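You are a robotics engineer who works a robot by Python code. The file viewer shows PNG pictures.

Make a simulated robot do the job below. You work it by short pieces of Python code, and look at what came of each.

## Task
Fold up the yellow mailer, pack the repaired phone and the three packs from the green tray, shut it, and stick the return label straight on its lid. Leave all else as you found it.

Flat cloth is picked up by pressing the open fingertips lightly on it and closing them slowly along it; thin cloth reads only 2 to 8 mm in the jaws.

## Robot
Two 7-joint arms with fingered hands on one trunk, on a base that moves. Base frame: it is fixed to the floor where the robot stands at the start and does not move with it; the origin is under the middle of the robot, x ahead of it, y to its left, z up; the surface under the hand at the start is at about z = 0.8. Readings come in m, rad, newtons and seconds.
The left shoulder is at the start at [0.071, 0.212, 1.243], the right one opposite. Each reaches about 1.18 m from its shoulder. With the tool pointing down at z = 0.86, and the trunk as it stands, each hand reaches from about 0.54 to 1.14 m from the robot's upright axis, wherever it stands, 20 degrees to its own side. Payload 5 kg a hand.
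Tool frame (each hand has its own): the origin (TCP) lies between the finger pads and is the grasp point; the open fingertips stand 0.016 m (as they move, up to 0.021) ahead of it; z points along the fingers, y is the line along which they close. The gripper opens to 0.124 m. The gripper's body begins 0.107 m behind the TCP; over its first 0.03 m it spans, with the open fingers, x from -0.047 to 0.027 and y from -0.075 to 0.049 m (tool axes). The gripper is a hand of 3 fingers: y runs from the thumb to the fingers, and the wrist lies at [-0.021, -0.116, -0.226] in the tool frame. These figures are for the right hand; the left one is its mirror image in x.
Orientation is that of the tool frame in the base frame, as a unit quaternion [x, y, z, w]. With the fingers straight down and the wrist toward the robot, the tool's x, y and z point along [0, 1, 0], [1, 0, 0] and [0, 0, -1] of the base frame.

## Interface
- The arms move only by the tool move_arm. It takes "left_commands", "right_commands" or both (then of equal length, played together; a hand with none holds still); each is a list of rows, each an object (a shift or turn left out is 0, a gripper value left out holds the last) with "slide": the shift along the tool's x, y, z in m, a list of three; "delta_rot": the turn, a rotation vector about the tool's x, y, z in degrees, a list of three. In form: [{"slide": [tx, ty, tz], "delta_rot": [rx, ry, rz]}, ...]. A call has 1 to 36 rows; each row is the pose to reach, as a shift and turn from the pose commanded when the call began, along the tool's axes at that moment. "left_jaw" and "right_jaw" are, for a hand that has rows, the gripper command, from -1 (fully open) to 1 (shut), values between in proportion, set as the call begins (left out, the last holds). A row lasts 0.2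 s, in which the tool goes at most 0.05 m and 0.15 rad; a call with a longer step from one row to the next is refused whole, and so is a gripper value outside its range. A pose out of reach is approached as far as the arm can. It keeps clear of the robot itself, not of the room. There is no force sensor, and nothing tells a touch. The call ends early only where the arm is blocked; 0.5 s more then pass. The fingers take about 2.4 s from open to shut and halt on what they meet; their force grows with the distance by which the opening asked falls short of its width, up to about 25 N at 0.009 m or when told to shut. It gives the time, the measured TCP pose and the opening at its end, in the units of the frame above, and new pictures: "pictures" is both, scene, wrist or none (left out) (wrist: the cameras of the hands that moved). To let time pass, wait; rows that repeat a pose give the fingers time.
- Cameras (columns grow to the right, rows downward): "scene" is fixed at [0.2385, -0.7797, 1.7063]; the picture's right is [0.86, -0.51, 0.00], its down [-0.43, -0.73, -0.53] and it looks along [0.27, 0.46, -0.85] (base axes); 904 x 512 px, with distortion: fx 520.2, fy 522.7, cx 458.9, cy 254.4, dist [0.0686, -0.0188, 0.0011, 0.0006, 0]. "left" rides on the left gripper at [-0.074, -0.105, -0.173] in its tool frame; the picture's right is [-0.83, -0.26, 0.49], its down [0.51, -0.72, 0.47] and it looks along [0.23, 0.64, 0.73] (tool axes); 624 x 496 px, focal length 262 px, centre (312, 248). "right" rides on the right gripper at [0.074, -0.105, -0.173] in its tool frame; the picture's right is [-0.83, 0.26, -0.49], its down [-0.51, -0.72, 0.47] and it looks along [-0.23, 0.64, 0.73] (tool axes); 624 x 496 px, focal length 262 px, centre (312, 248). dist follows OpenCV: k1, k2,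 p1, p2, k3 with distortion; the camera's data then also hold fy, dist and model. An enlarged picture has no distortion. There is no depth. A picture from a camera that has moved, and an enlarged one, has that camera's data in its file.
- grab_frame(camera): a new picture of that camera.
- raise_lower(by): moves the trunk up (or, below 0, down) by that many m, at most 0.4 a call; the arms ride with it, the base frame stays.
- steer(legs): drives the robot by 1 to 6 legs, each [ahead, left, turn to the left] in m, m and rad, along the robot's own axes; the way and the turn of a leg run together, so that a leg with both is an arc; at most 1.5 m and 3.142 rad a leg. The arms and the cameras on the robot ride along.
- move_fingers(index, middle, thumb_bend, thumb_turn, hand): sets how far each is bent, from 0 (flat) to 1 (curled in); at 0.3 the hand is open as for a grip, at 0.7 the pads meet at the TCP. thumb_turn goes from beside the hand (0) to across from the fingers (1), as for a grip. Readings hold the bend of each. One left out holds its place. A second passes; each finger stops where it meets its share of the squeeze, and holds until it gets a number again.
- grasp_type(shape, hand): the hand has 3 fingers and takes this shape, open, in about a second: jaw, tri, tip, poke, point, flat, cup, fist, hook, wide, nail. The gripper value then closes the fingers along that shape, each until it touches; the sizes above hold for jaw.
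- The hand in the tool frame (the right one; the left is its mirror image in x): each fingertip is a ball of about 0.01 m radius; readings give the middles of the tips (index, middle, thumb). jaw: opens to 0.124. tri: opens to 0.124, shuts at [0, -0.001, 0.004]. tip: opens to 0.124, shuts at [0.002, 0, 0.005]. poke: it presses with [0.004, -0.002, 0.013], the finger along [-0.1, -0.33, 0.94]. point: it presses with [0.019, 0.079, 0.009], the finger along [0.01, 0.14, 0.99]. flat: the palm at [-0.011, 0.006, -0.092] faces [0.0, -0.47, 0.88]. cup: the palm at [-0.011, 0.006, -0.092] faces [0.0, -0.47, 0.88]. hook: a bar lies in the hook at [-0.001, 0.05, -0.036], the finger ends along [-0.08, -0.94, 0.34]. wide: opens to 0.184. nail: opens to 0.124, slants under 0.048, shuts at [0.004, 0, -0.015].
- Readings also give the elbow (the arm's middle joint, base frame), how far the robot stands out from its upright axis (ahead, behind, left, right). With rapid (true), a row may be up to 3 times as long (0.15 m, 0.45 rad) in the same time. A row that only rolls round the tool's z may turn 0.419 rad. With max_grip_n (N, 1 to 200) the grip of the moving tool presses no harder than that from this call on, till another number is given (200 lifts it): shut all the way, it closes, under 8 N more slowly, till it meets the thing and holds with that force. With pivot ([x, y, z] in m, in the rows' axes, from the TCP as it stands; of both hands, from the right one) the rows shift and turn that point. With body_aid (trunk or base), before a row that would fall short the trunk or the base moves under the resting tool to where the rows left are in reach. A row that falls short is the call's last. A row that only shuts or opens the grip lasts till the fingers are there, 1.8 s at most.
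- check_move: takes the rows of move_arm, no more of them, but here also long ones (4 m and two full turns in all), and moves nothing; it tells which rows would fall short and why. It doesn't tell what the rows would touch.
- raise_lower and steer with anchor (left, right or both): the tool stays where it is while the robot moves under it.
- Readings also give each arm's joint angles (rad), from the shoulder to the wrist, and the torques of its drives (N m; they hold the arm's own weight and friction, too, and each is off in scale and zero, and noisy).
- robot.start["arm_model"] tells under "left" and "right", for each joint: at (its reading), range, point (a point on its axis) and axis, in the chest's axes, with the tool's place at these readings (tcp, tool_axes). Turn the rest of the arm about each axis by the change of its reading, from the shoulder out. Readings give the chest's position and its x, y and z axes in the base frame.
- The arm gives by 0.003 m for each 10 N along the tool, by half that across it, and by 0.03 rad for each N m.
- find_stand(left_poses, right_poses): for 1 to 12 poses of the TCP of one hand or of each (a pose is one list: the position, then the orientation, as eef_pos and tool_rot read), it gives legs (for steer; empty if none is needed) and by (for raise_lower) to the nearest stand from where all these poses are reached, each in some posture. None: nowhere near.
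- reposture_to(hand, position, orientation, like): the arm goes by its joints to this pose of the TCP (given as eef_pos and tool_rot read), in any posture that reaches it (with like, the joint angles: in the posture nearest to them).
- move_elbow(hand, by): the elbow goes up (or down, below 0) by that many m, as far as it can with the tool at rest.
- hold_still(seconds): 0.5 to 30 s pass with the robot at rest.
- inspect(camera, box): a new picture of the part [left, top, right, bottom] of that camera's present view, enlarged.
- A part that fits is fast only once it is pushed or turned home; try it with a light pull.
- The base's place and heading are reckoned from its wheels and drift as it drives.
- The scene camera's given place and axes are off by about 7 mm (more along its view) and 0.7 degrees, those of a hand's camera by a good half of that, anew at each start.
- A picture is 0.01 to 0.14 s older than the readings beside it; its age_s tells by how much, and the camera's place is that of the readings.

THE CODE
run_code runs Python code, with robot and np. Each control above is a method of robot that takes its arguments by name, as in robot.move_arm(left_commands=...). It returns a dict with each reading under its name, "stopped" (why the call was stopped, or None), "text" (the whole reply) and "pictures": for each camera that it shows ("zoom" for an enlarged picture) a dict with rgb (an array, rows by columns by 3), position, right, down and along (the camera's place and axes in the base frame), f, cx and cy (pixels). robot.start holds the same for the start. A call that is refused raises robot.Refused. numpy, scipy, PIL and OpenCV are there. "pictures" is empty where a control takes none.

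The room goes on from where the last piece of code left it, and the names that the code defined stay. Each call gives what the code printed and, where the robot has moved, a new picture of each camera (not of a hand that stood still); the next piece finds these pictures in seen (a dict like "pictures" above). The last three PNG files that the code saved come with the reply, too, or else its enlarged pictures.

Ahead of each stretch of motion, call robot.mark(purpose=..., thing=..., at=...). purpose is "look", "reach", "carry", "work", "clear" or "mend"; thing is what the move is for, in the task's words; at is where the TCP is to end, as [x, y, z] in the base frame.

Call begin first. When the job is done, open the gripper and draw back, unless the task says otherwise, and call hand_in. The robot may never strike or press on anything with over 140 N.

Request:
begin()

```text
The code runs in /workdir/runs/start0.
clock: 0.0
left_eef_pos: [0.6805, -0.1329, 1.0657]
left_tool_rot: [0.707, 0.707, 0.0, 0.0]
left_finger_gap: 0.1234
left_shape: jaw
left_bend: [0.3, 0.3, 0.3, 0.97]
left_fingertips: [[-0.0087, 0.0715, 0.0038], [0.0164, 0.0715, 0.0053], [0.0001, -0.0724, 0.0027]]
left_joint angles: [2.037, 0.319, -1.468, 1.906, 0.955, -1.66, 1.525]
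left_joint torques: [47.64, -6.07, 18.34, -0.63, -0.62, 0.52, -0.13]
left_elbow: [0.5356, 0.3293, 1.2474]
right_eef_pos: [0.3974, -0.5678, 1.0615]
right_tool_rot: [0.707, 0.707, 0.001, 0.0]
right_finger_gap: 0.1237
right_shape: jaw
right_bend: [0.3, 0.3, 0.3, 0.97]
right_fingertips: [[0.0098, 0.0708, 0.0036], [-0.0157, 0.0726, 0.0052], [0.0, -0.072, 0.0022]]
right_joint angles: [0.691, 2.559, -0.977, 2.32, 0.469, 0.133, 1.592]
right_joint torques: [6.47, 28.03, 8.06, -5.51, 0.11, 0.05, 0.24]
right_elbow: [0.005, -0.5032, 1.6205]
trunk travel left (down, up): [-0.438, 0.126]
robot x, y, heading: [0.0015, 0.0052, -0.004]
stands out: [0.776, 0.26, 0.397, 0.654]
chest position: [0.0526, -0.0002, 1.2515]
chest axes: [[0.8923, 0.0, -0.4515], [0.0, 1.0, 0.0], [0.4515, 0.0, 0.8923]]
at 0 s; pictures: scene, right, left
```

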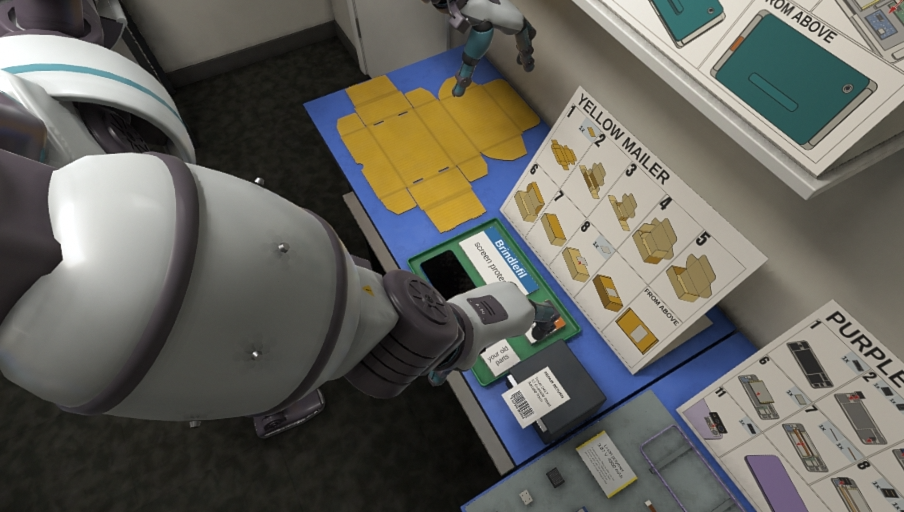

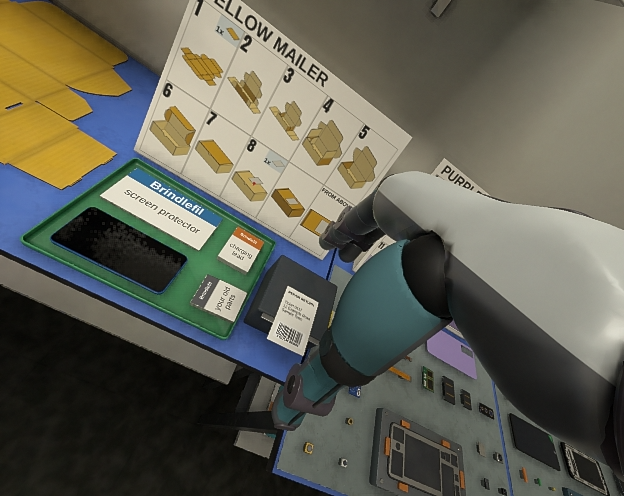

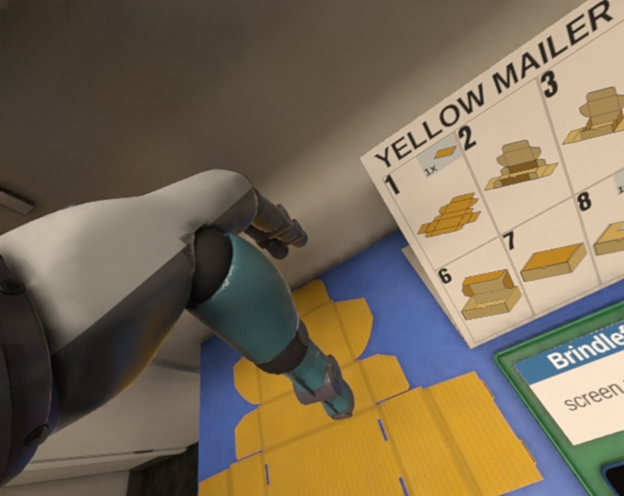

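```python
import json
print(robot.start.keys())
for k,v in robot.start.items():
    if k not in('pictures','text'): print(k,v)
from PIL import Image
def save(p,name):
    Image.fromarray(p['rgb']).save(name)
r=robot.inspect(camera='scene',box=[490,80,780,380]); 
print({k:v for k,v in r['pictures']['zoom'].items() if k!='rgb'}, r['pictures']['zoom']['rgb'].shape)
save(r['pictures']['zoom'],'card.png')
r=robot.inspect(camera='scene',box=[300,40,560,250]); save(r['pictures']['zoom'],'blank.png'); Zb=r['pictures']['zoom']
r=robot.inspect(camera='right',box=[130,0,410,260]); save(r['pictures']['zoom'],'cardr.png')
```

```text
dict_keys(['stopped', 'text', 'clock', 'left_eef_pos', 'left_tool_rot', 'left_finger_gap', 'left_shape', 'left_bend', 'left_fingertips', 'left_joint angles', 'left_joint torques', 'left_elbow', 'right_eef_pos', 'right_tool_rot', 'right_finger_gap', 'right_shape', 'right_bend', 'right_fingertips', 'right_joint angles', 'right_joint torques', 'right_elbow', 'trunk travel left (down, up)', 'robot x, y, heading', 'stands out', 'chest position', 'chest axes', 'pictures', 'arm_model'])
stopped None
clock 0.0
left_eef_pos [0.6805, -0.1329, 1.0657]
left_tool_rot [0.707, 0.707, 0.0, 0.0]
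left_finger_gap 0.1234
left_shape jaw
left_bend [0.3, 0.3, 0.3, 0.97]
left_fingertips [[-0.0087, 0.0715, 0.0038], [0.0164, 0.0715, 0.0053], [0.0001, -0.0724, 0.0027]]
left_joint angles [2.037, 0.319, -1.468, 1.906, 0.955, -1.66, 1.525]
left_joint torques [47.64, -6.07, 18.34, -0.63, -0.62, 0.52, -0.13]
left_elbow [0.5356, 0.3293, 1.2474]
right_eef_pos [0.3974, -0.5678, 1.0615]
right_tool_rot [0.707, 0.707, 0.001, 0.0]
right_finger_gap 0.1237
right_shape jaw
right_bend [0.3, 0.3, 0.3, 0.97]
right_fingertips [[0.0098, 0.0708, 0.0036], [-0.0157, 0.0726, 0.0052], [0.0, -0.072, 0.0022]]
right_joint angles [0.691, 2.559, -0.977, 2.32, 0.469, 0.133, 1.592]
right_joint torques [6.47, 28.03, 8.06, -5.51, 0.11, 0.05, 0.24]
right_elbow [0.005, -0.5032, 1.6205]
trunk travel left (down, up) [-0.438, 0.126]
robot x, y, heading [0.0015, 0.0052, -0.004]
stands out [0.776, 0.26, 0.397, 0.654]
chest position [0.0526, -0.0002, 1.2515]
chest axes [[0.8923, 0.0, -0.4515], [0.0, 1.0, 0.0], [0.4515, 0.0, 0.8923]]
arm_model {'left': {'at': [2.03715, 0.3187, -1.46747, 1.9052, 0.95435, -1.65911, 1.52559], 'range': [[-1.15192, 2.96706], [-0.40143, 2.56563], [-2.56563, 2.56563], [0.03491, 2.51327], [-2.86234, 2.86234], [-2.00713, 2.00713], [-3.00197, 3.00197]], 'point': [[0.02, 0.1279, 0.0], [0.02, 0.2117, 0.0], [0.1417, 0.2567, 0.0613], [0.4341, 0.3277, 0.2126], [0.4572, 0.1866, 0.2411], [0.4395, -0.1122, 0.2649], [0.4888, -0.1122, 0.2406]], 'axis': [[0.0, -1.0, 0.0], [-0.4497, 0.0, 0.8932], [-0.8482, -0.3134, -0.427], [0.4761, -0.098, -0.8739], [0.0592, 0.9951, -0.0793], [-0.4406, -0.0453, -0.8966], [-0.8975, -0.0001, 0.4411]], 'slides': [False, False, False, False, False, False, False], 'tcp': [0.6446, -0.1335, 0.1159], 'tool_axes': [[-0.0002, 1.0, 0.0], [0.8924, 0.0002, 0.4513], [0.4513, 0.0, -0.8924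]]}, 'right': {'at': [0.69185, 2.55935, -0.97721, 2.31954, 0.46967, 0.13334, 1.59209], 'range': [[-1.15192, 2.96706], [-0.40143, 2.56563], [-2.56563, 2.56563], [0.03491, 2.51327], [-2.86234, 2.86234], [-2.00713, 2.00713], [-3.00197, 3.00197]], 'point': [[0.02, -0.128, 0.0], [0.02, -0.2117, 0.0], [-0.0565, -0.2907, 0.0923], [-0.209, -0.4997, 0.3079], [-0.0795, -0.5499, 0.2637], [0.1882, -0.5898, 0.1335], [0.2376, -0.5898, 0.1093]], 'axis': [[0.0, -1.0, 0.0], [-0.77, 0.0, -0.638], [-0.5329, -0.55, 0.6431], [0.4421, 0.4671, 0.7657], [0.8913, -0.1328, -0.4336], [0.4399, 0.0209, 0.8978], [0.898, 0.0001, -0.44]], 'slides': [False, False, False, False, False, False, False], 'tcp': [0.3935, -0.5684, -0.0152], 'tool_axes': [[0.0001, 1.0, 0.0003], [0.8918, -0.0002, 0.4524], [0.4524, 0.0002, -0.8918]]}}
{'position': array([ 0.2385, -0.7797,  1.7063]), 'right': array([ 0.8624, -0.5062,  0.    ]), 'down': array([-0.4284, -0.7299, -0.5326]), 'along': array([ 0.2696,  0.4594, -0.8463]), 'f': 899.0, 'cx': 154.2, 'cy': 297.9, 'age_s': 0.07} (513, 904, 3)
at 0 s; pictures: card.png, blank.png, cardr.png
```

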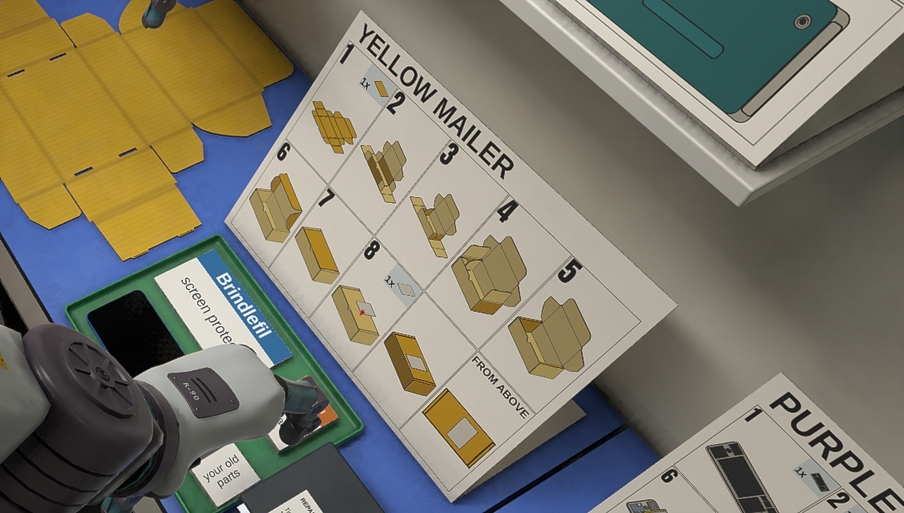

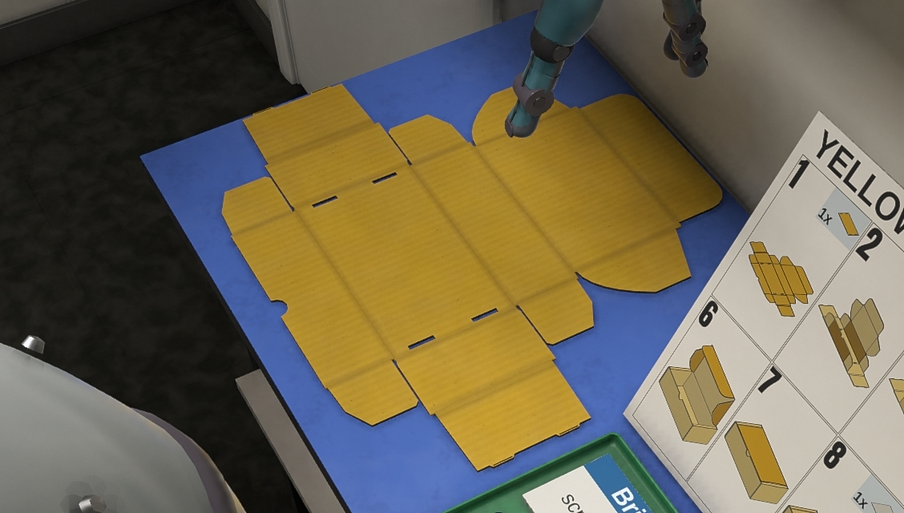

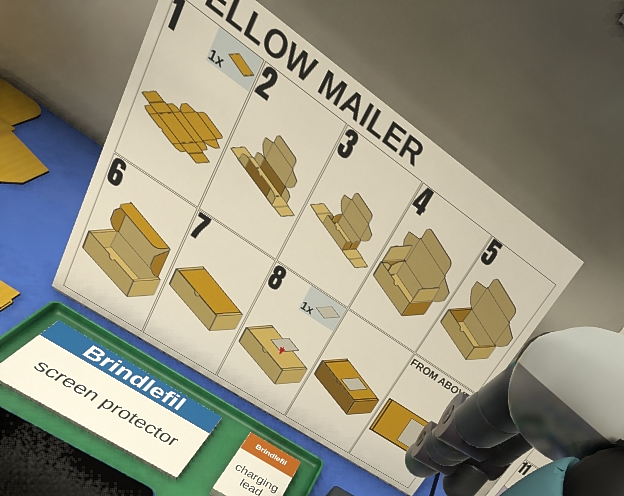

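```python
r=robot.inspect(camera='scene',box=[530,125,660,240]); save(r['pictures']['zoom'],'a.png')
r=robot.inspect(camera='scene',box=[615,200,745,315]); save(r['pictures']['zoom'],'b.png')
r=robot.inspect(camera='scene',box=[500,170,630,285]); save(r['pictures']['zoom'],'c.png')
```

```text
at 0 s; pictures: a.png, b.png, c.png
```

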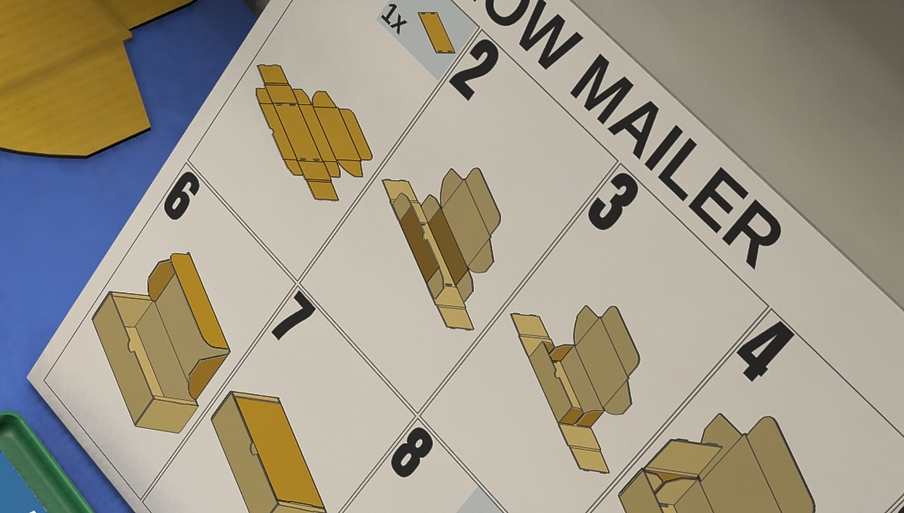

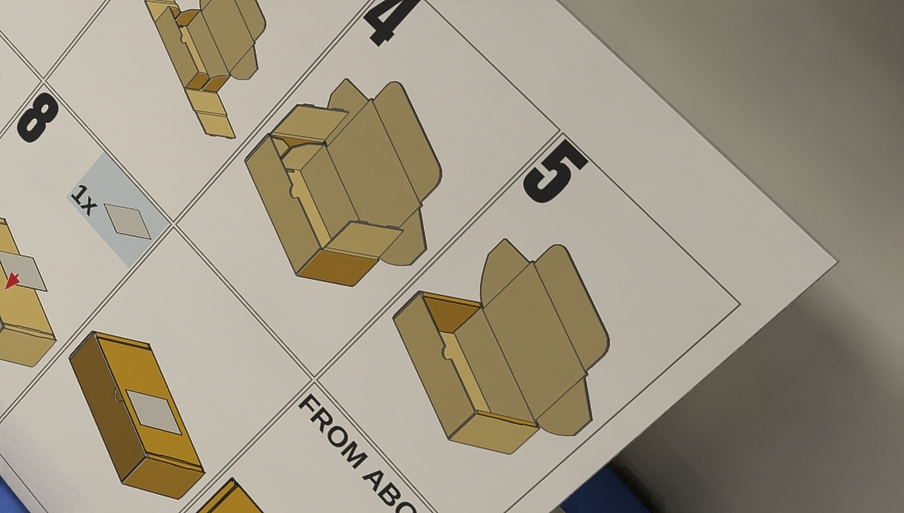

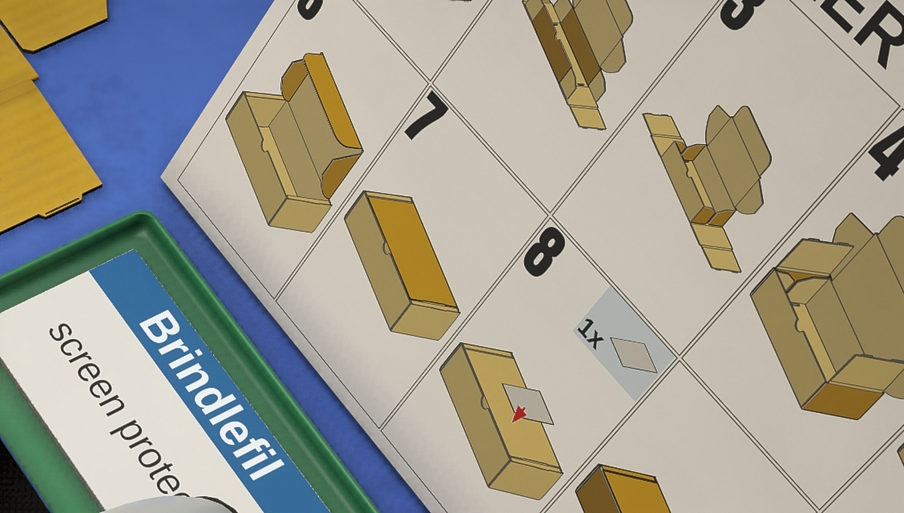

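```python
r=robot.inspect(camera='left',box=[474,110,574,200]); save(r['pictures']['zoom'],'a.png')
r=robot.inspect(camera='left',box=[544,70,624,160]); save(r['pictures']['zoom'],'b.png')
r=robot.inspect(camera='left',box=[440,225,600,335]); save(r['pictures']['zoom'],'c.png')
```

```text
at 0 s; pictures: a.png, b.png, c.png
```

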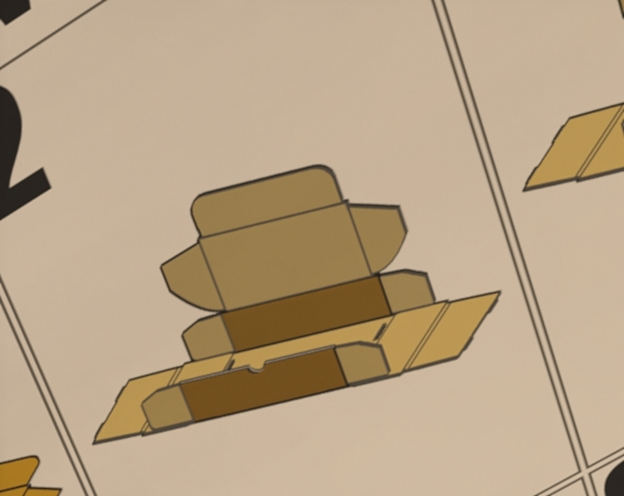

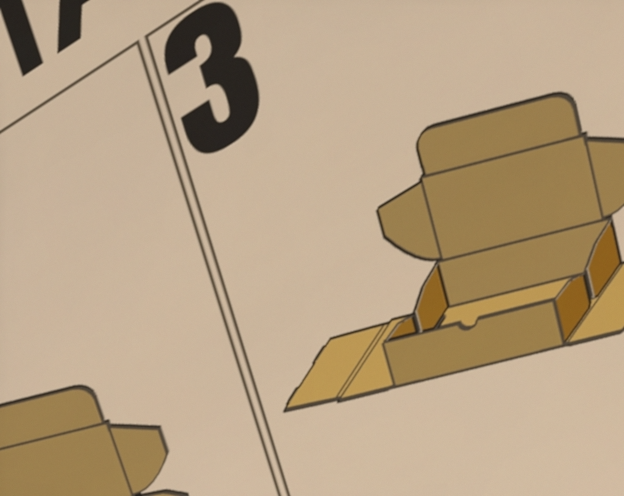

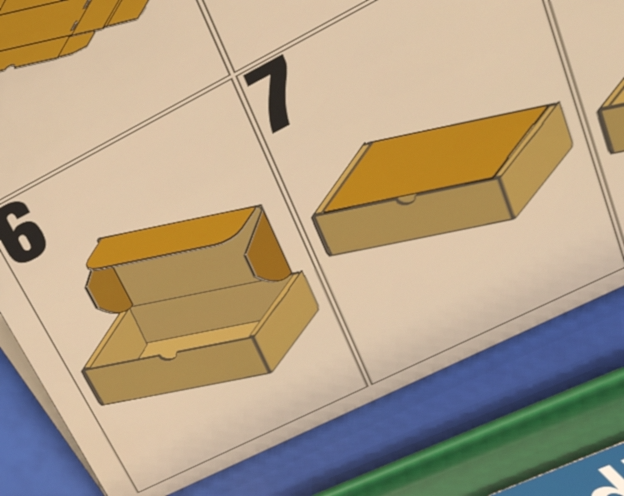

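```python
r=robot.inspect(camera='right',box=[290,105,390,200]); save(r['pictures']['zoom'],'a.png')
r=robot.inspect(camera='right',box=[220,150,350,250]); save(r['pictures']['zoom'],'b.png')
r=robot.inspect(camera='right',box=[170,220,360,370]); save(r['pictures']['zoom'],'c.png')
```

```text
at 0 s; pictures: a.png, b.png, c.png
```

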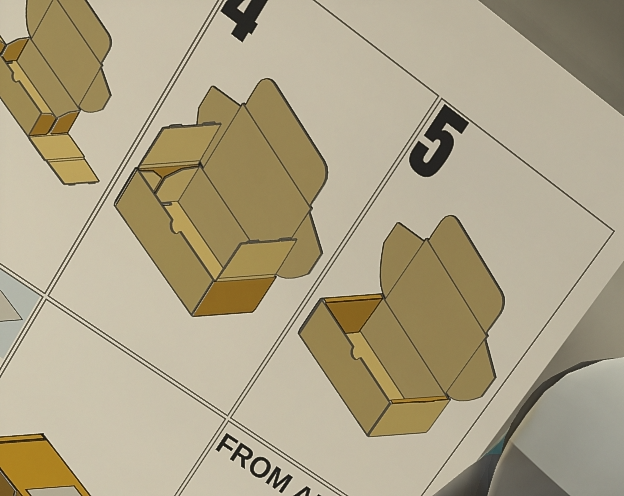

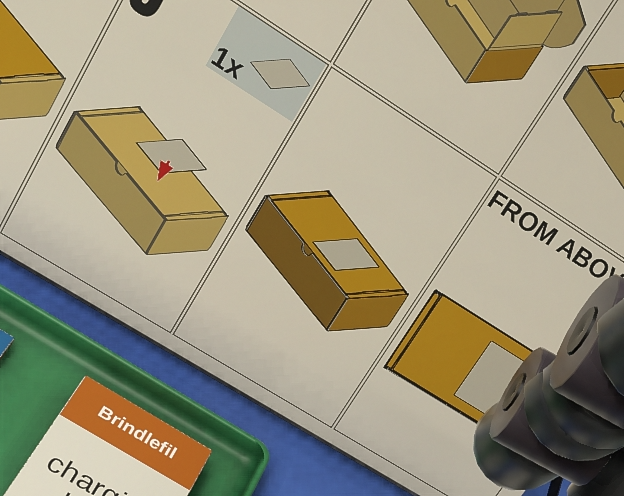

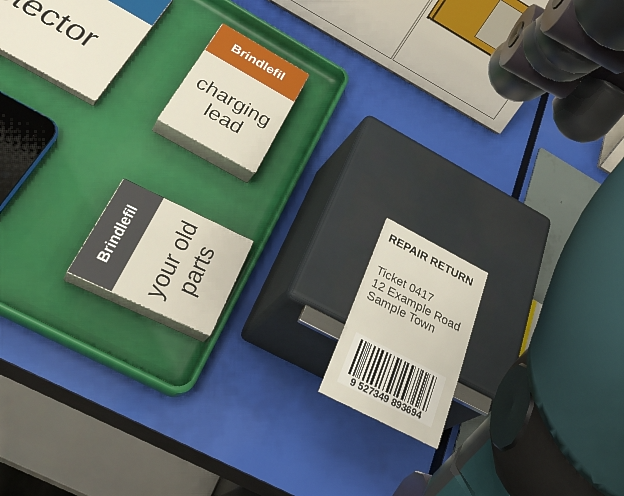

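```python
import cv2
from scipy.spatial.transform import Rotation as Rot
np.set_printoptions(precision=4,suppress=True,linewidth=160)
S0=robot.start['pictures']
for c in S0: print(c,{k:v for k,v in S0[c].items() if k!='rgb'})
def ray(p,u,v):
    if 'dist' in p and p.get('dist') is not None and np.any(p['dist']):
        K=np.array([[p['f'],0,p['cx']],[0,p.get('fy',p['f']),p['cy']],[0,0,1.]])
        x,y=cv2.undistortPoints(np.array([[[u,v]]],float),K,np.array(p['dist'],float))[0,0]
    else:
        x=(u-p['cx'])/p['f'];y=(v-p['cy'])/p.get('fy',p['f'])
    d=np.array(p['along'])+x*np.array(p['right'])+y*np.array(p['down'])
    return np.array(p['position'],float),d/np.linalg.norm(d)
def onz(p,u,v,z):
    o,d=ray(p,u,v); return o+d*(z-o[2])/d[2]
def proj(p,X):
    X=np.atleast_2d(X)-np.array(p['position'])
    c=np.stack([X@np.array(p['right']),X@np.array(p['down']),X@np.array(p['along'])],1)
    if 'dist' in p and p.get('dist') is not None and np.any(p['dist']):
        K=np.array([[p['f'],0,p['cx']],[0,p.get('fy',p['f']),p['cy']],[0,0,1.]])
        return cv2.projectPoints(c,np.zeros(3),np.zeros(3),K,np.array(p['dist'],float))[0][:,0]
    return np.stack([p['cx']+p['f']*c[:,0]/c[:,2],p['cy']+p.get('fy',p['f'])*c[:,1]/c[:,2]],1)
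def tri(obs):
    A=np.zeros((3,3));b=np.zeros(3);R=[]
    for p,u,v in obs:
        o,d=ray(p,u,v);M=np.eye(3)-np.outer(d,d);A+=M;b+=M@o;R.append((o,M))
    X=np.linalg.solve(A,b)
    return X,[round(float(np.linalg.norm(M@(X-o))),4) for o,M in R]
def zoom(cam,box,name=None):
    p=robot.inspect(camera=cam,box=box)['pictures']['zoom']
    if name: save(p,name)
    return p
Z1=zoom('scene',[330,120,510,240],'a.png')
Z2=zoom('left',[330,330,560,496],'b.png')
Z3=zoom('right',[0,30,160,200],'c.png')
```

```text
scene {'position': array([ 0.2385, -0.7797,  1.7063]), 'right': array([ 0.8624, -0.5062,  0.    ]), 'down': array([-0.4284, -0.7299, -0.5326]), 'along': array([ 0.2696,  0.4594, -0.8463]), 'f': 520.2, 'cx': 458.9, 'cy': 254.4, 'fy': 522.7, 'dist': array([ 0.0686, -0.0188,  0.0011,  0.0006,  0.    ]), 'model': 'radial', 'age_s': 0.07}
right {'position': array([ 0.2931, -0.4947,  1.2346]), 'right': array([ 0.2611, -0.8307,  0.4918]), 'down': array([-0.7207, -0.5067, -0.4732]), 'along': array([ 0.6422, -0.231 , -0.7309]), 'f': 262.0, 'cx': 312.0, 'cy': 248.0, 'age_s': 0.032}
left {'position': array([ 0.5767, -0.2072,  1.2387]), 'right': array([-0.2606, -0.8307, -0.4921]), 'down': array([-0.7226,  0.5058, -0.4711]), 'along': array([ 0.6402,  0.2329, -0.7321]), 'f': 262.0, 'cx': 312.0, 'cy': 248.0, 'age_s': 0.051}
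at 0 s; pictures: a.png, b.png, c.png
```

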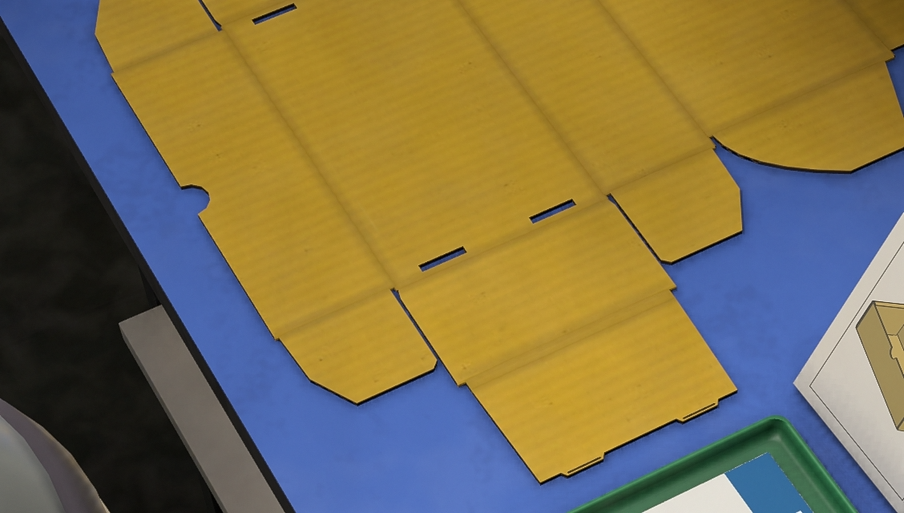

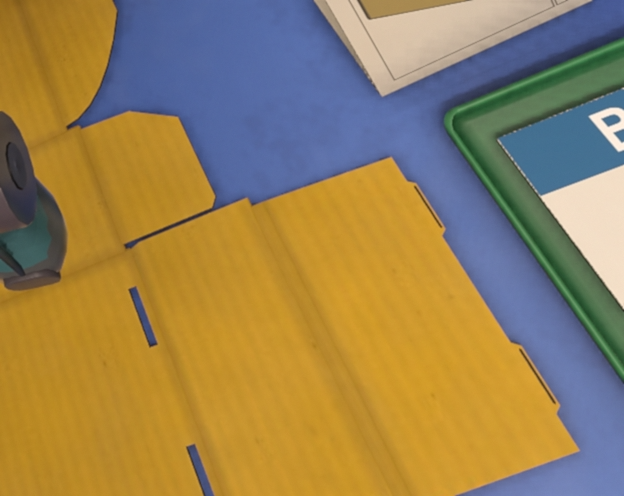

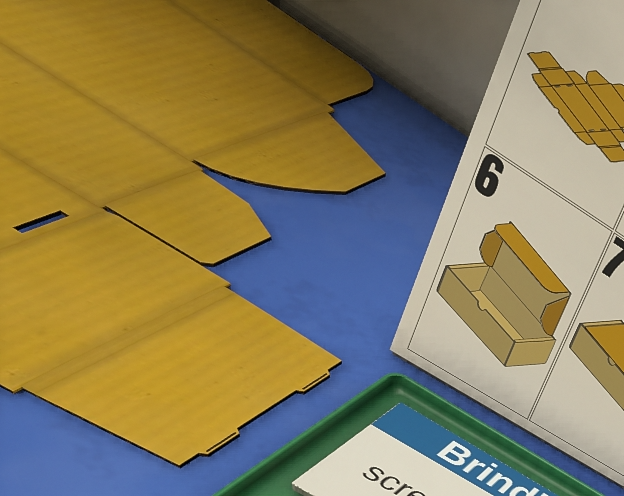

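```python
pts={'far corner':[(Z1,737,389),(Z2,391,157),(Z3,342,361)],
'near corner':[(Z1,540,481),(Z2,579,450),(Z3,181,463)],
'step far':[(Z1,676,288),(Z2,248,198),(Z3,231,285)],
'ear corner':[(Z1,743,230),(Z2,178,117),(Z3,271,237)],
'card corner':[(Z1,794,383),(Z2,384,96),(Z3,390,351)],
'tab':[(Z1,718,403),(Z2,417,183),(Z3,329,374)],
}
for k,o in pts.items():
    print(k,tri(o),tri(o[:2])[0],tri(o[1:])[0],tri([o[0],o[2]])[0])
```

```text
far corner (array([ 0.6292, -0.2236,  0.7982]), [0.0055, 0.0038, 0.003]) [ 0.6285 -0.2241  0.8048] [ 0.6271 -0.2238  0.7954] [ 0.6447 -0.21    0.7752]
near corner (array([ 0.5163, -0.2236,  0.8011]), [0.0045, 0.0028, 0.003]) [ 0.517  -0.2238  0.8067] [ 0.5144 -0.2234  0.7979] [ 0.5311 -0.2037  0.7678]
step far (array([ 0.6365, -0.1516,  0.7978]), [0.0057, 0.0041, 0.0029]) [ 0.6352 -0.1536  0.8062] [ 0.6342 -0.1514  0.7953] [ 0.6547 -0.1324  0.771 ]
ear corner (array([ 0.6866, -0.1362,  0.7977]), [0.0065, 0.0048, 0.0028]) [ 0.6843 -0.1388  0.8071] [ 0.6837 -0.1363  0.7958] [ 0.7067 -0.1169  0.7721]
card corner (array([ 0.6543, -0.2366,  0.8006]), [0.0061, 0.0039, 0.003]) [ 0.6535 -0.2371  0.8073] [ 0.6519 -0.2368  0.798 ] [ 0.6712 -0.2229  0.7772]
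tab (array([ 0.6153, -0.227 ,  0.7996]), [0.0059, 0.0036, 0.0032]) [ 0.615  -0.2277  0.8067] [ 0.613  -0.227   0.7967] [ 0.6332 -0.2101  0.7715]
at 0 s; pictures: none, as the robot has not moved
```

```python
def ortho(p,x0,x1,y0,y1,z,res=0.0005,grid=0.02,name=None):
    # image up = +x, left = +y
    xs=np.arange(x1,x0,-res);ys=np.arange(y1,y0,-res)
    X,Y=np.meshgrid(xs,ys,indexing='ij')
    P=np.stack([X.ravel(),Y.ravel(),np.full(X.size,z)],1)
    uv=proj(p,P).astype(np.float32).reshape(len(xs),len(ys),2)
    im=cv2.remap(np.ascontiguousarray(p['rgb']),uv[...,0],uv[...,1],cv2.INTER_CUBIC)
    if grid:
        ov=im.copy()
        for x in np.arange(np.ceil(x0/grid)*grid,x1,grid):
            r=int(round((x1-x)/res));cv2.line(ov,(0,r),(im.shape[1],r),(255,255,255),1)
        for y in np.arange(np.ceil(y0/grid)*grid,y1,grid):
            c=int(round((y1-y)/res));cv2.line(ov,(c,0),(c,im.shape[0]),(255,255,255),1)
        im=cv2.addWeighted(im,0.75,ov,0.25,0)
        for x in np.arange(np.ceil(x0/grid)*grid,x1,grid):
            r=int(round((x1-x)/res));cv2.putText(im,'%.2f'%x,(0,r+4),0,0.38,(255,0,0),1)
        for y in np.arange(np.ceil(y0/grid)*grid,y1,grid):
            c=int(round((y1-y)/res));cv2.putText(im,'%.2f'%y,(c-16,10),0,0.35,(255,0,0),1)
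    if name: Image.fromarray(im).save(name)
    return im
ortho(Zb,0.40,0.92,-0.28,0.28,0.80,0.0005,name='a.png')
ortho(S0['left'],0.40,0.92,-0.28,0.28,0.80,0.0005,name='b.png')
ortho(S0['right'],0.36,0.80,-0.72,-0.16,0.80,0.0005,name='c.png');
```

```text
at 0 s; pictures: a.png, b.png, c.png
```

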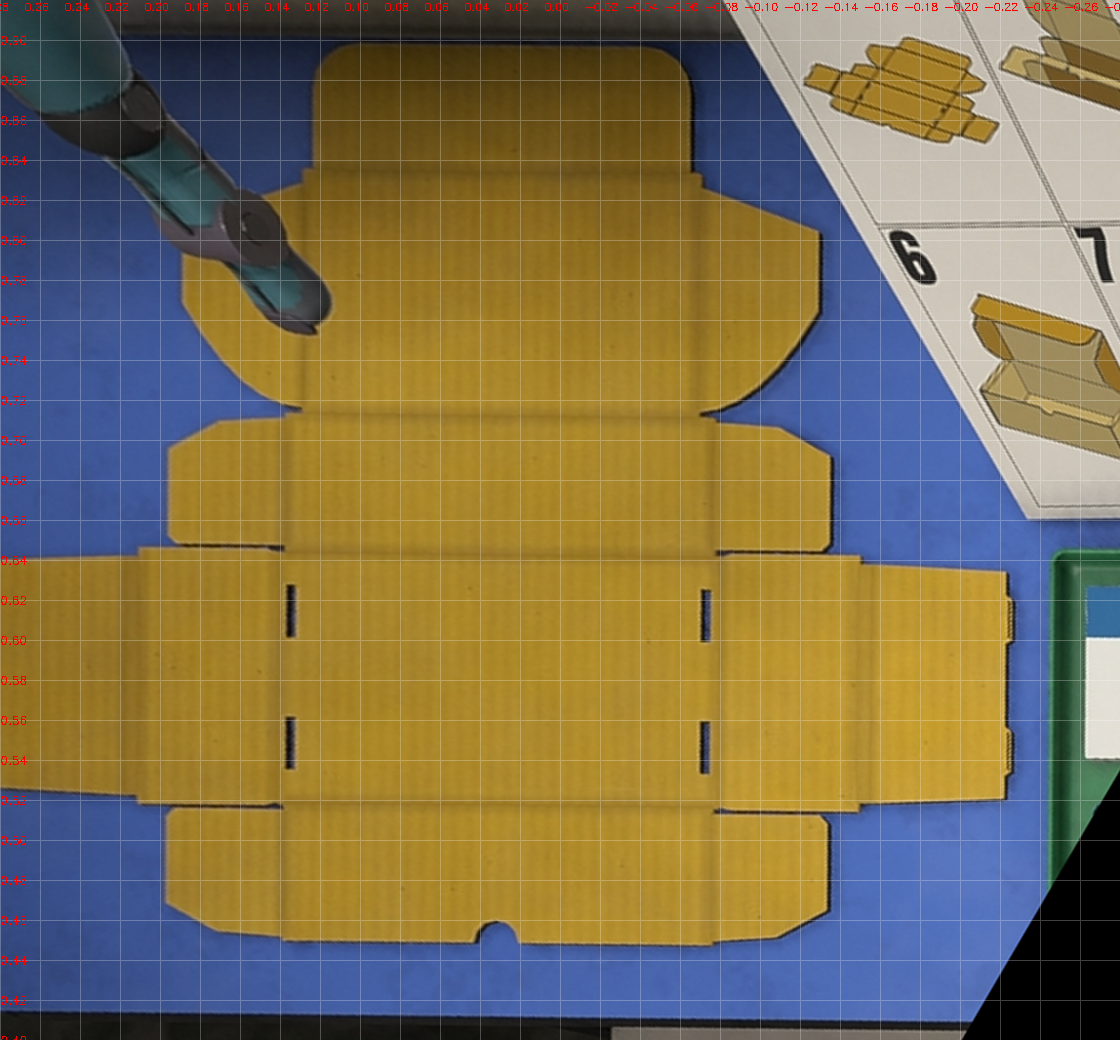

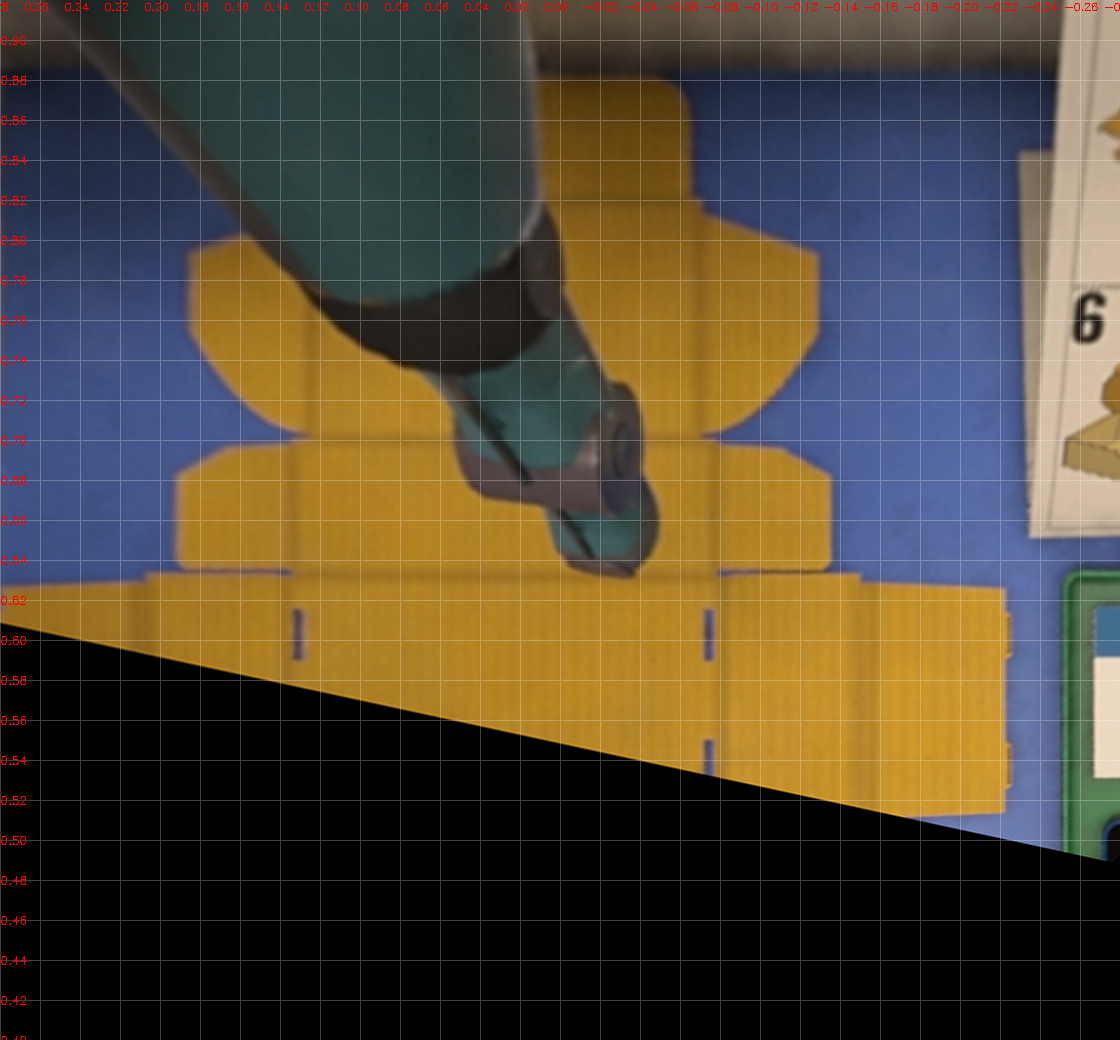

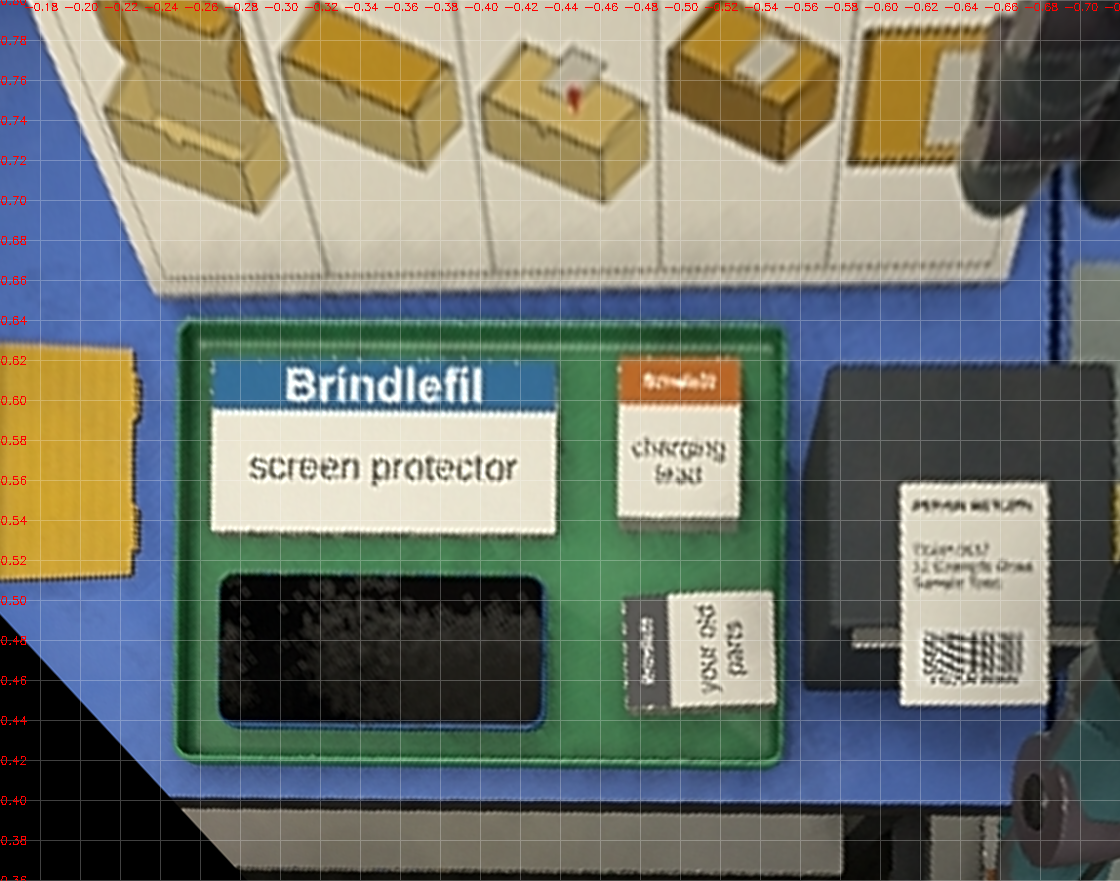

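```python
za=zoom('scene',[400,0,580,110],'a.png')
zb=zoom('right',[240,170,440,440],'b.png')
zc=zoom('left',[200,170,400,440],'c.png')
print(onz(S0['scene'],303,104,0.80),onz(S0['scene'],463,46,0.80))
print(onz(S0['left'],201,342,0.80),onz(S0['left'],198,490,0.80))
```

```text
[0.4157 0.2874 0.8   ] [0.8736 0.2807 0.8   ]
[0.8879 0.2782 0.8   ] [0.6164 0.2814 0.8   ]
at 0 s; pictures: a.png, b.png, c.png
```

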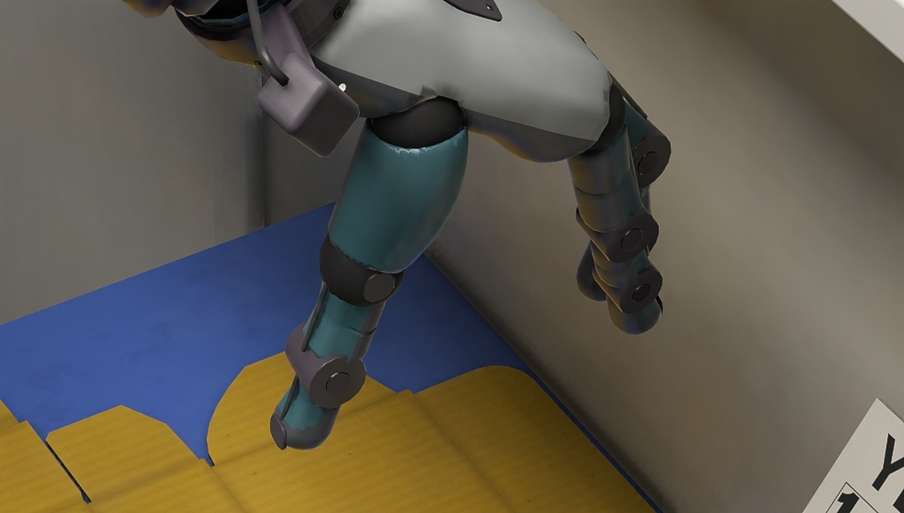

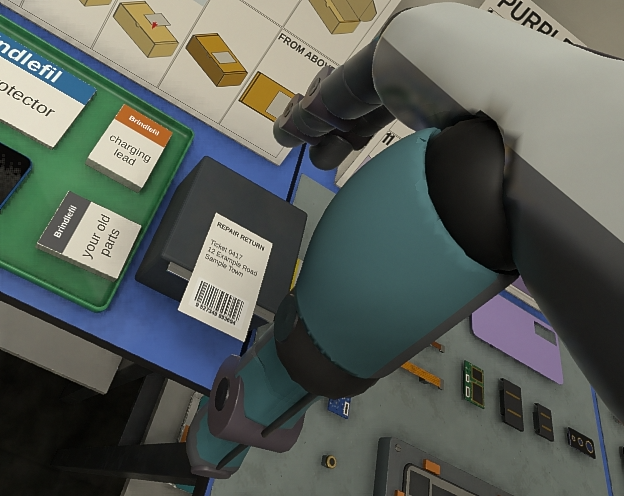

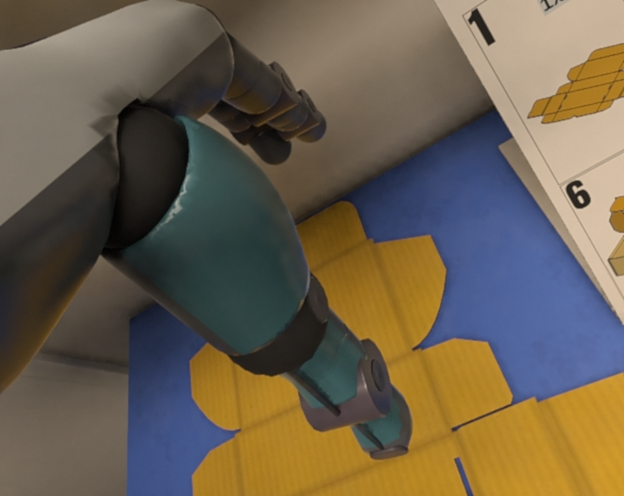

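```python
za=zoom('scene',[325,60,445,130],'a.png')
zb=zoom('scene',[435,50,555,110],'b.png')
zc=zoom('left',[480,370,570,496],'c.png')
```

```text
at 0 s; pictures: a.png, b.png, c.png
```

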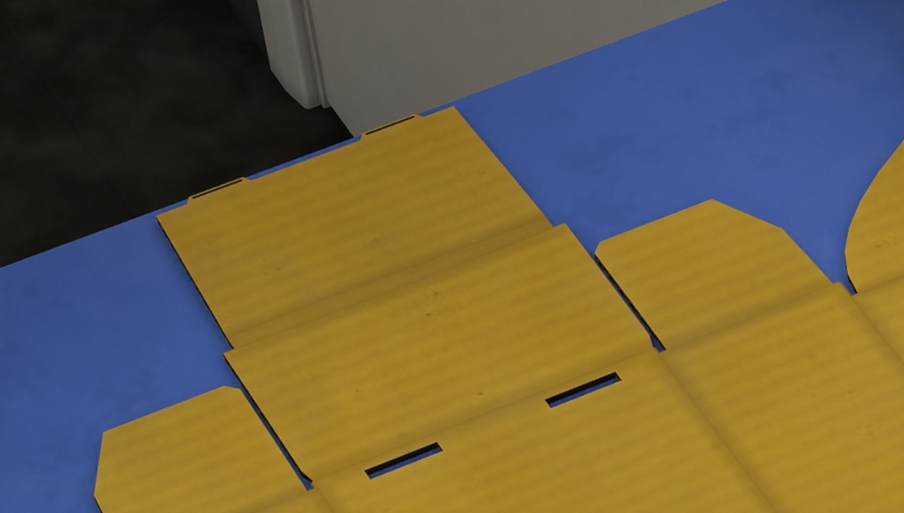

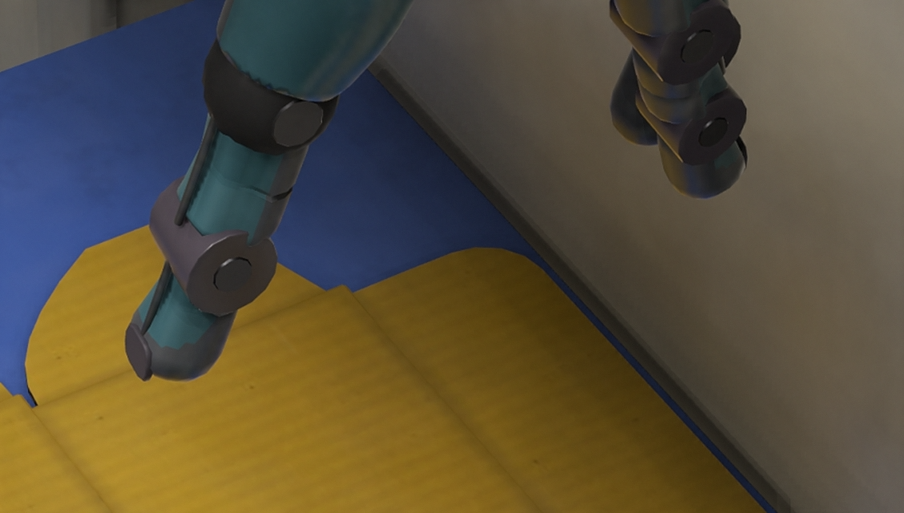

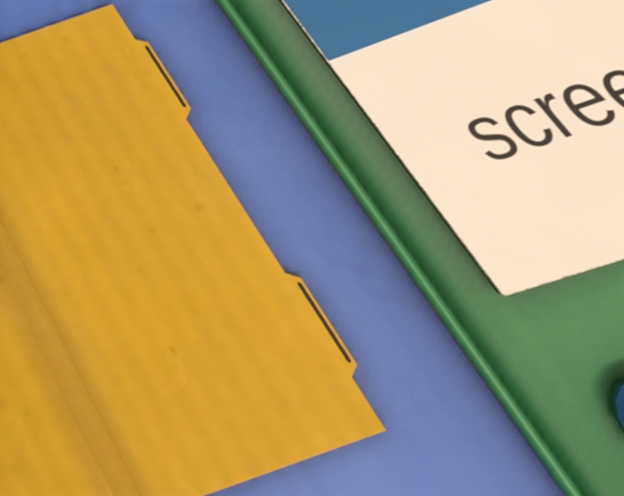

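```python
from scipy.optimize import least_squares
AM=robot.start['arm_model']
ST=dict(robot.start)
def chestT(st=None,dx=0,dy=0,dz=0):
    st=st or ST
    return np.array(st['chest axes']).T, np.array(st['chest position'])+[dx,dy,dz]
def fk(hand,q,ch=None,pts=False):
    m=AM[hand];R=np.eye(3);t=np.zeros(3);P=[]
    for a,p,q0,qi in zip(m['axis'],m['point'],m['at'],q):
        a=np.array(a);a=a/np.linalg.norm(a);p=np.array(p)
        P.append(R@p+t)
        Ri=Rot.from_rotvec(a*(qi-q0)).as_matrix()
        t=R@(p-Ri@p)+t;R=R@Ri
    Rc,pc=ch or chestT()
    pos=Rc@(R@np.array(m['tcp'])+t)+pc
    Rt=Rc@R@np.array(m['tool_axes']).T
    if pts: return pos,Rt,[Rc@p+pc for p in P]
    return pos,Rt
for h in('left','right'):
    p,R,P=fk(h,ST[h+'_joint angles'],pts=True);print(h,p,Rot.from_matrix(R).as_quat());print(np.array(P))
R0=np.array([[0,1,0],[1,0,0],[0,0,-1.]]).T
def ori(yaw=0,pitch=0,roll=0):
    # yaw about base z (left +), pitch: tool z tilts toward tool +y (hand more level), roll: about the level heading (+ = tool z tilts to the left)
    return (Rot.from_euler('z',yaw,degrees=True)*Rot.from_euler('x',roll,degrees=True)*Rot.from_euler('y',-pitch,degrees=True)).as_matrix()@R0
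def ik(hand,pos,R,q0,ch=None,w=0.002):
    rg=np.array(AM[hand]['range']);q0=np.clip(np.array(q0,float),rg[:,0]+1e-3,rg[:,1]-1e-3)
    def f(q):
        p,Rt=fk(hand,q,ch)
        return np.r_[p-pos,0.3*Rot.from_matrix(Rt@R.T).as_rotvec(),w*(q-q0)]
    s=least_squares(f,q0,bounds=(rg[:,0],rg[:,1]),max_nfev=60)
    return s.x,np.linalg.norm(s.fun[:6])
def ikall(hand,pos,R,ch=None,n=14,seed=0):
    rg=np.array(AM[hand]['range']);rs=np.random.RandomState(seed);out=[]
    for i in range(n):
        q,e=ik(hand,np.array(pos),R,rs.uniform(rg[:,0],rg[:,1])*0.7+0.3*rg.mean(1),ch)
        if e<0.002:
            out.append((q,fk(hand,q,ch,True)[2][3],np.min(np.minimum(q-rg[:,0],rg[:,1]-q))))
    out.sort(key=lambda o:o[1][2])
    return out
print(ori(0,30)[:,2],ori(0,0,20)[:,2])
ch=chestT(dx=-0.2)
for hand,pos,R in[('left',[0.57,0.08,0.82],ori(-70)),('right',[0.46,-0.05,0.83],ori(10,20)),('right',[0.57,-0.1,0.85],ori(90,0))]:
    print(hand,pos)
    for q,el,mg in ikall(hand,pos,R,ch): print('  ',q.round(2),el.round(2),round(mg,2))
for uv in[(370,75),(335,20),(170,85),(0,511),(0,300),(300,511)]: print(uv,onz(S0['scene'],*uv,0))
```

```text
left [ 0.6796 -0.1333  1.0634] [ 0.7072  0.707   0.0002 -0.001 ]
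[[ 0.0704  0.1277  1.2425]
 [ 0.0704  0.2115  1.2425]
 [ 0.2067  0.2565  1.2422]
 [ 0.5359  0.3276  1.2451]
 [ 0.5693  0.1865  1.26  ]
 [ 0.5641 -0.1123  1.2891]
 [ 0.5971 -0.1122  1.2451]]
right [ 0.3967 -0.5683  1.0598] [ 0.7069  0.7073  0.     -0.    ]
[[ 0.0704 -0.1282  1.2425]
 [ 0.0704 -0.2119  1.2425]
 [ 0.044  -0.2909  1.3594]
 [ 0.0055 -0.5     1.6206]
 [ 0.101  -0.5501  1.5225]
 [ 0.2809 -0.5898  1.2853]
 [ 0.314  -0.5898  1.2414]]
[ 0.5    0.    -0.866] [ 0.      0.342  -0.9397]
left [0.57, 0.08, 0.82]
   [ 1.02  0.04 -0.07  1.55  0.67 -1.75 -0.92] [0.15 0.23 0.85] 0.25
   [ 1.1  -0.4   0.45  1.55  0.07 -1.93 -1.39] [0.16 0.04 0.9 ] 0.0
   [ 1.1  -0.4   0.45  1.55  0.07 -1.93 -1.39] [0.16 0.04 0.9 ] 0.0
   [ 1.15  0.43 -0.57  1.55  1.11 -1.41 -0.65] [0.17 0.39 0.92] 0.6
   [ 1.18  0.46 -0.63  1.55  1.15 -1.37 -0.62] [0.18 0.41 0.93] 0.64
   [ 1.22  0.51 -0.7   1.55  1.2  -1.31 -0.6 ] [0.18 0.42 0.95] 0.69
   [ 1.27  0.55 -0.8   1.55 -1.89  1.25  2.56] [0.19 0.44 0.97] 0.44
   [ 1.91  0.7  -1.79  1.55 -1.33  0.67  2.59] [0.25 0.49 1.18] 0.41
   [ 2.36  0.43 -2.57  1.55 -0.12  0.31  1.79] [0.3  0.39 1.35] 0.0
right [0.46, -0.05, 0.83]
   [ 0.58  0.23 -0.42  2.19 -0.05 -1.24  0.36] [-0.04 -0.31  0.78] 0.33
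   [ 0.58  0.23 -0.42  2.19 -0.05 -1.24  0.36] [-0.04 -0.31  0.78] 0.33
   [ 0.45 -0.27 -0.1   2.19 -0.09 -1.2  -0.23] [-0.1  -0.08  0.78] 0.13
   [ 0.44 -0.4  -0.03  2.19 -0.1  -1.19 -0.38] [-0.11 -0.02  0.8 ] 0.0
   [ 0.44 -0.4  -0.03  2.19 -0.1  -1.19 -0.38] [-0.11 -0.02  0.8 ] 0.0
   [ 0.44 -0.4  -0.03  2.19 -0.1  -1.19 -0.38] [-0.11 -0.02  0.8 ] 0.0
   [ 0.7   0.43 -0.6   2.19 -0.03 -1.25  0.62] [ 0.   -0.39  0.82] 0.33
   [ 0.79  0.53 -0.72  2.19 -0.01 -1.25  0.76] [ 0.03 -0.44  0.85] 0.33
   [ 1.39  0.8  -1.43  2.19  0.05 -1.24  1.37] [ 0.16 -0.53  1.03] 0.33
right [0.57, -0.1, 0.85]
   [ 1.13 -0.02  0.03  1.44  0.68 -2.   -1.26] [ 0.19 -0.2   0.89] 0.01
   [ 1.13 -0.03  0.04  1.44  0.67 -2.01 -1.27] [ 0.19 -0.2   0.89] 0.0
   [ 1.13 -0.03  0.04  1.44  0.67 -2.01 -1.27] [ 0.19 -0.2   0.89] 0.0
   [ 1.14  0.17 -0.2   1.44 -2.19  1.85  2.03] [ 0.19 -0.28  0.89] 0.15
   [ 1.22  0.38 -0.49  1.44  1.23 -1.64 -1.  ] [ 0.2  -0.37  0.93] 0.37
   [ 1.26  0.43 -0.59  1.44  1.31 -1.57 -0.98] [ 0.21 -0.39  0.95] 0.43
   [ 1.32  0.51 -0.73  1.44  1.41 -1.47 -0.96] [ 0.21 -0.42  0.98] 0.53
   [ 1.46  0.61 -1.    1.44 -1.55  1.31  2.19] [ 0.22 -0.46  1.03] 0.7
   [ 1.47  0.61 -1.02  1.44 -1.54  1.3   2.19] [ 0.23 -0.46  1.04] 0.71
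   [ 1.91  0.69 -1.73  1.44 -1.07  0.92  2.08] [ 0.26 -0.49  1.19] 0.84
(370, 75) [ 0.9294  1.2569 -0.    ]
(335, 20) [0.955  1.7374 0.    ]
(170, 85) [0.08   1.6537 0.    ]
(0, 511) [-0.7857  0.0687  0.    ]
(0, 300) [-0.7166  0.8079  0.    ]
(300, 511) [-0.0626 -0.3769  0.    ]
at 0 s; pictures: none, as the robot has not moved
```

```python
def pose(h,st=None):
    st=st or ST
    return np.array(st[h+'_eef_pos']),Rot.from_quat(st[h+'_tool_rot']).as_matrix()
def tips(h,st=None):
    st=st or ST;p,R=pose(h,st);return p+np.array(st[h+'_fingertips'])@R.T
def drawtips(p,h,st=None,im=None):
    im=np.ascontiguousarray(p['rgb']).copy() if im is None else im
    for t in tips(h,st):
        uv=proj(p,t)[0];d=(t-p['position'])@p['along']
        if d>0.02: cv2.circle(im,tuple(int(round(a)) for a in uv),int(p['f']*0.01/d),(255,0,0),1,cv2.LINE_AA)
    return im
ST0=dict(ST)
ZL0=zb; print(proj(zb,tips('left')))
Image.fromarray(drawtips(zb,'left')).save('a.png')
ZLt=zoom('left',[230,190,380,440]);Image.fromarray(drawtips(ZLt,'left')).save('b.png')
ZRt=zoom('right',[250,190,400,440]);Image.fromarray(drawtips(ZRt,'right')).save('c.png')
# keep sharp pictures from the start stand for measuring later
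KEEP={'sceneblank':Zb,'scene_tray':zoom('scene',[400,200,620,450]),'right_tray':zoom('right',[10,140,350,370]),'left_blank':zoom('left',[185,270,560,496]),'left_tray':zoom('left',[470,290,624,496]),'right_blank':zoom('right',[0,0,160,200])}
```

```text
[[664.1314 179.4469]
 [607.2627 127.5264]
 [143.9834 355.906 ]]
at 0 s; pictures: a.png, b.png, c.png
```

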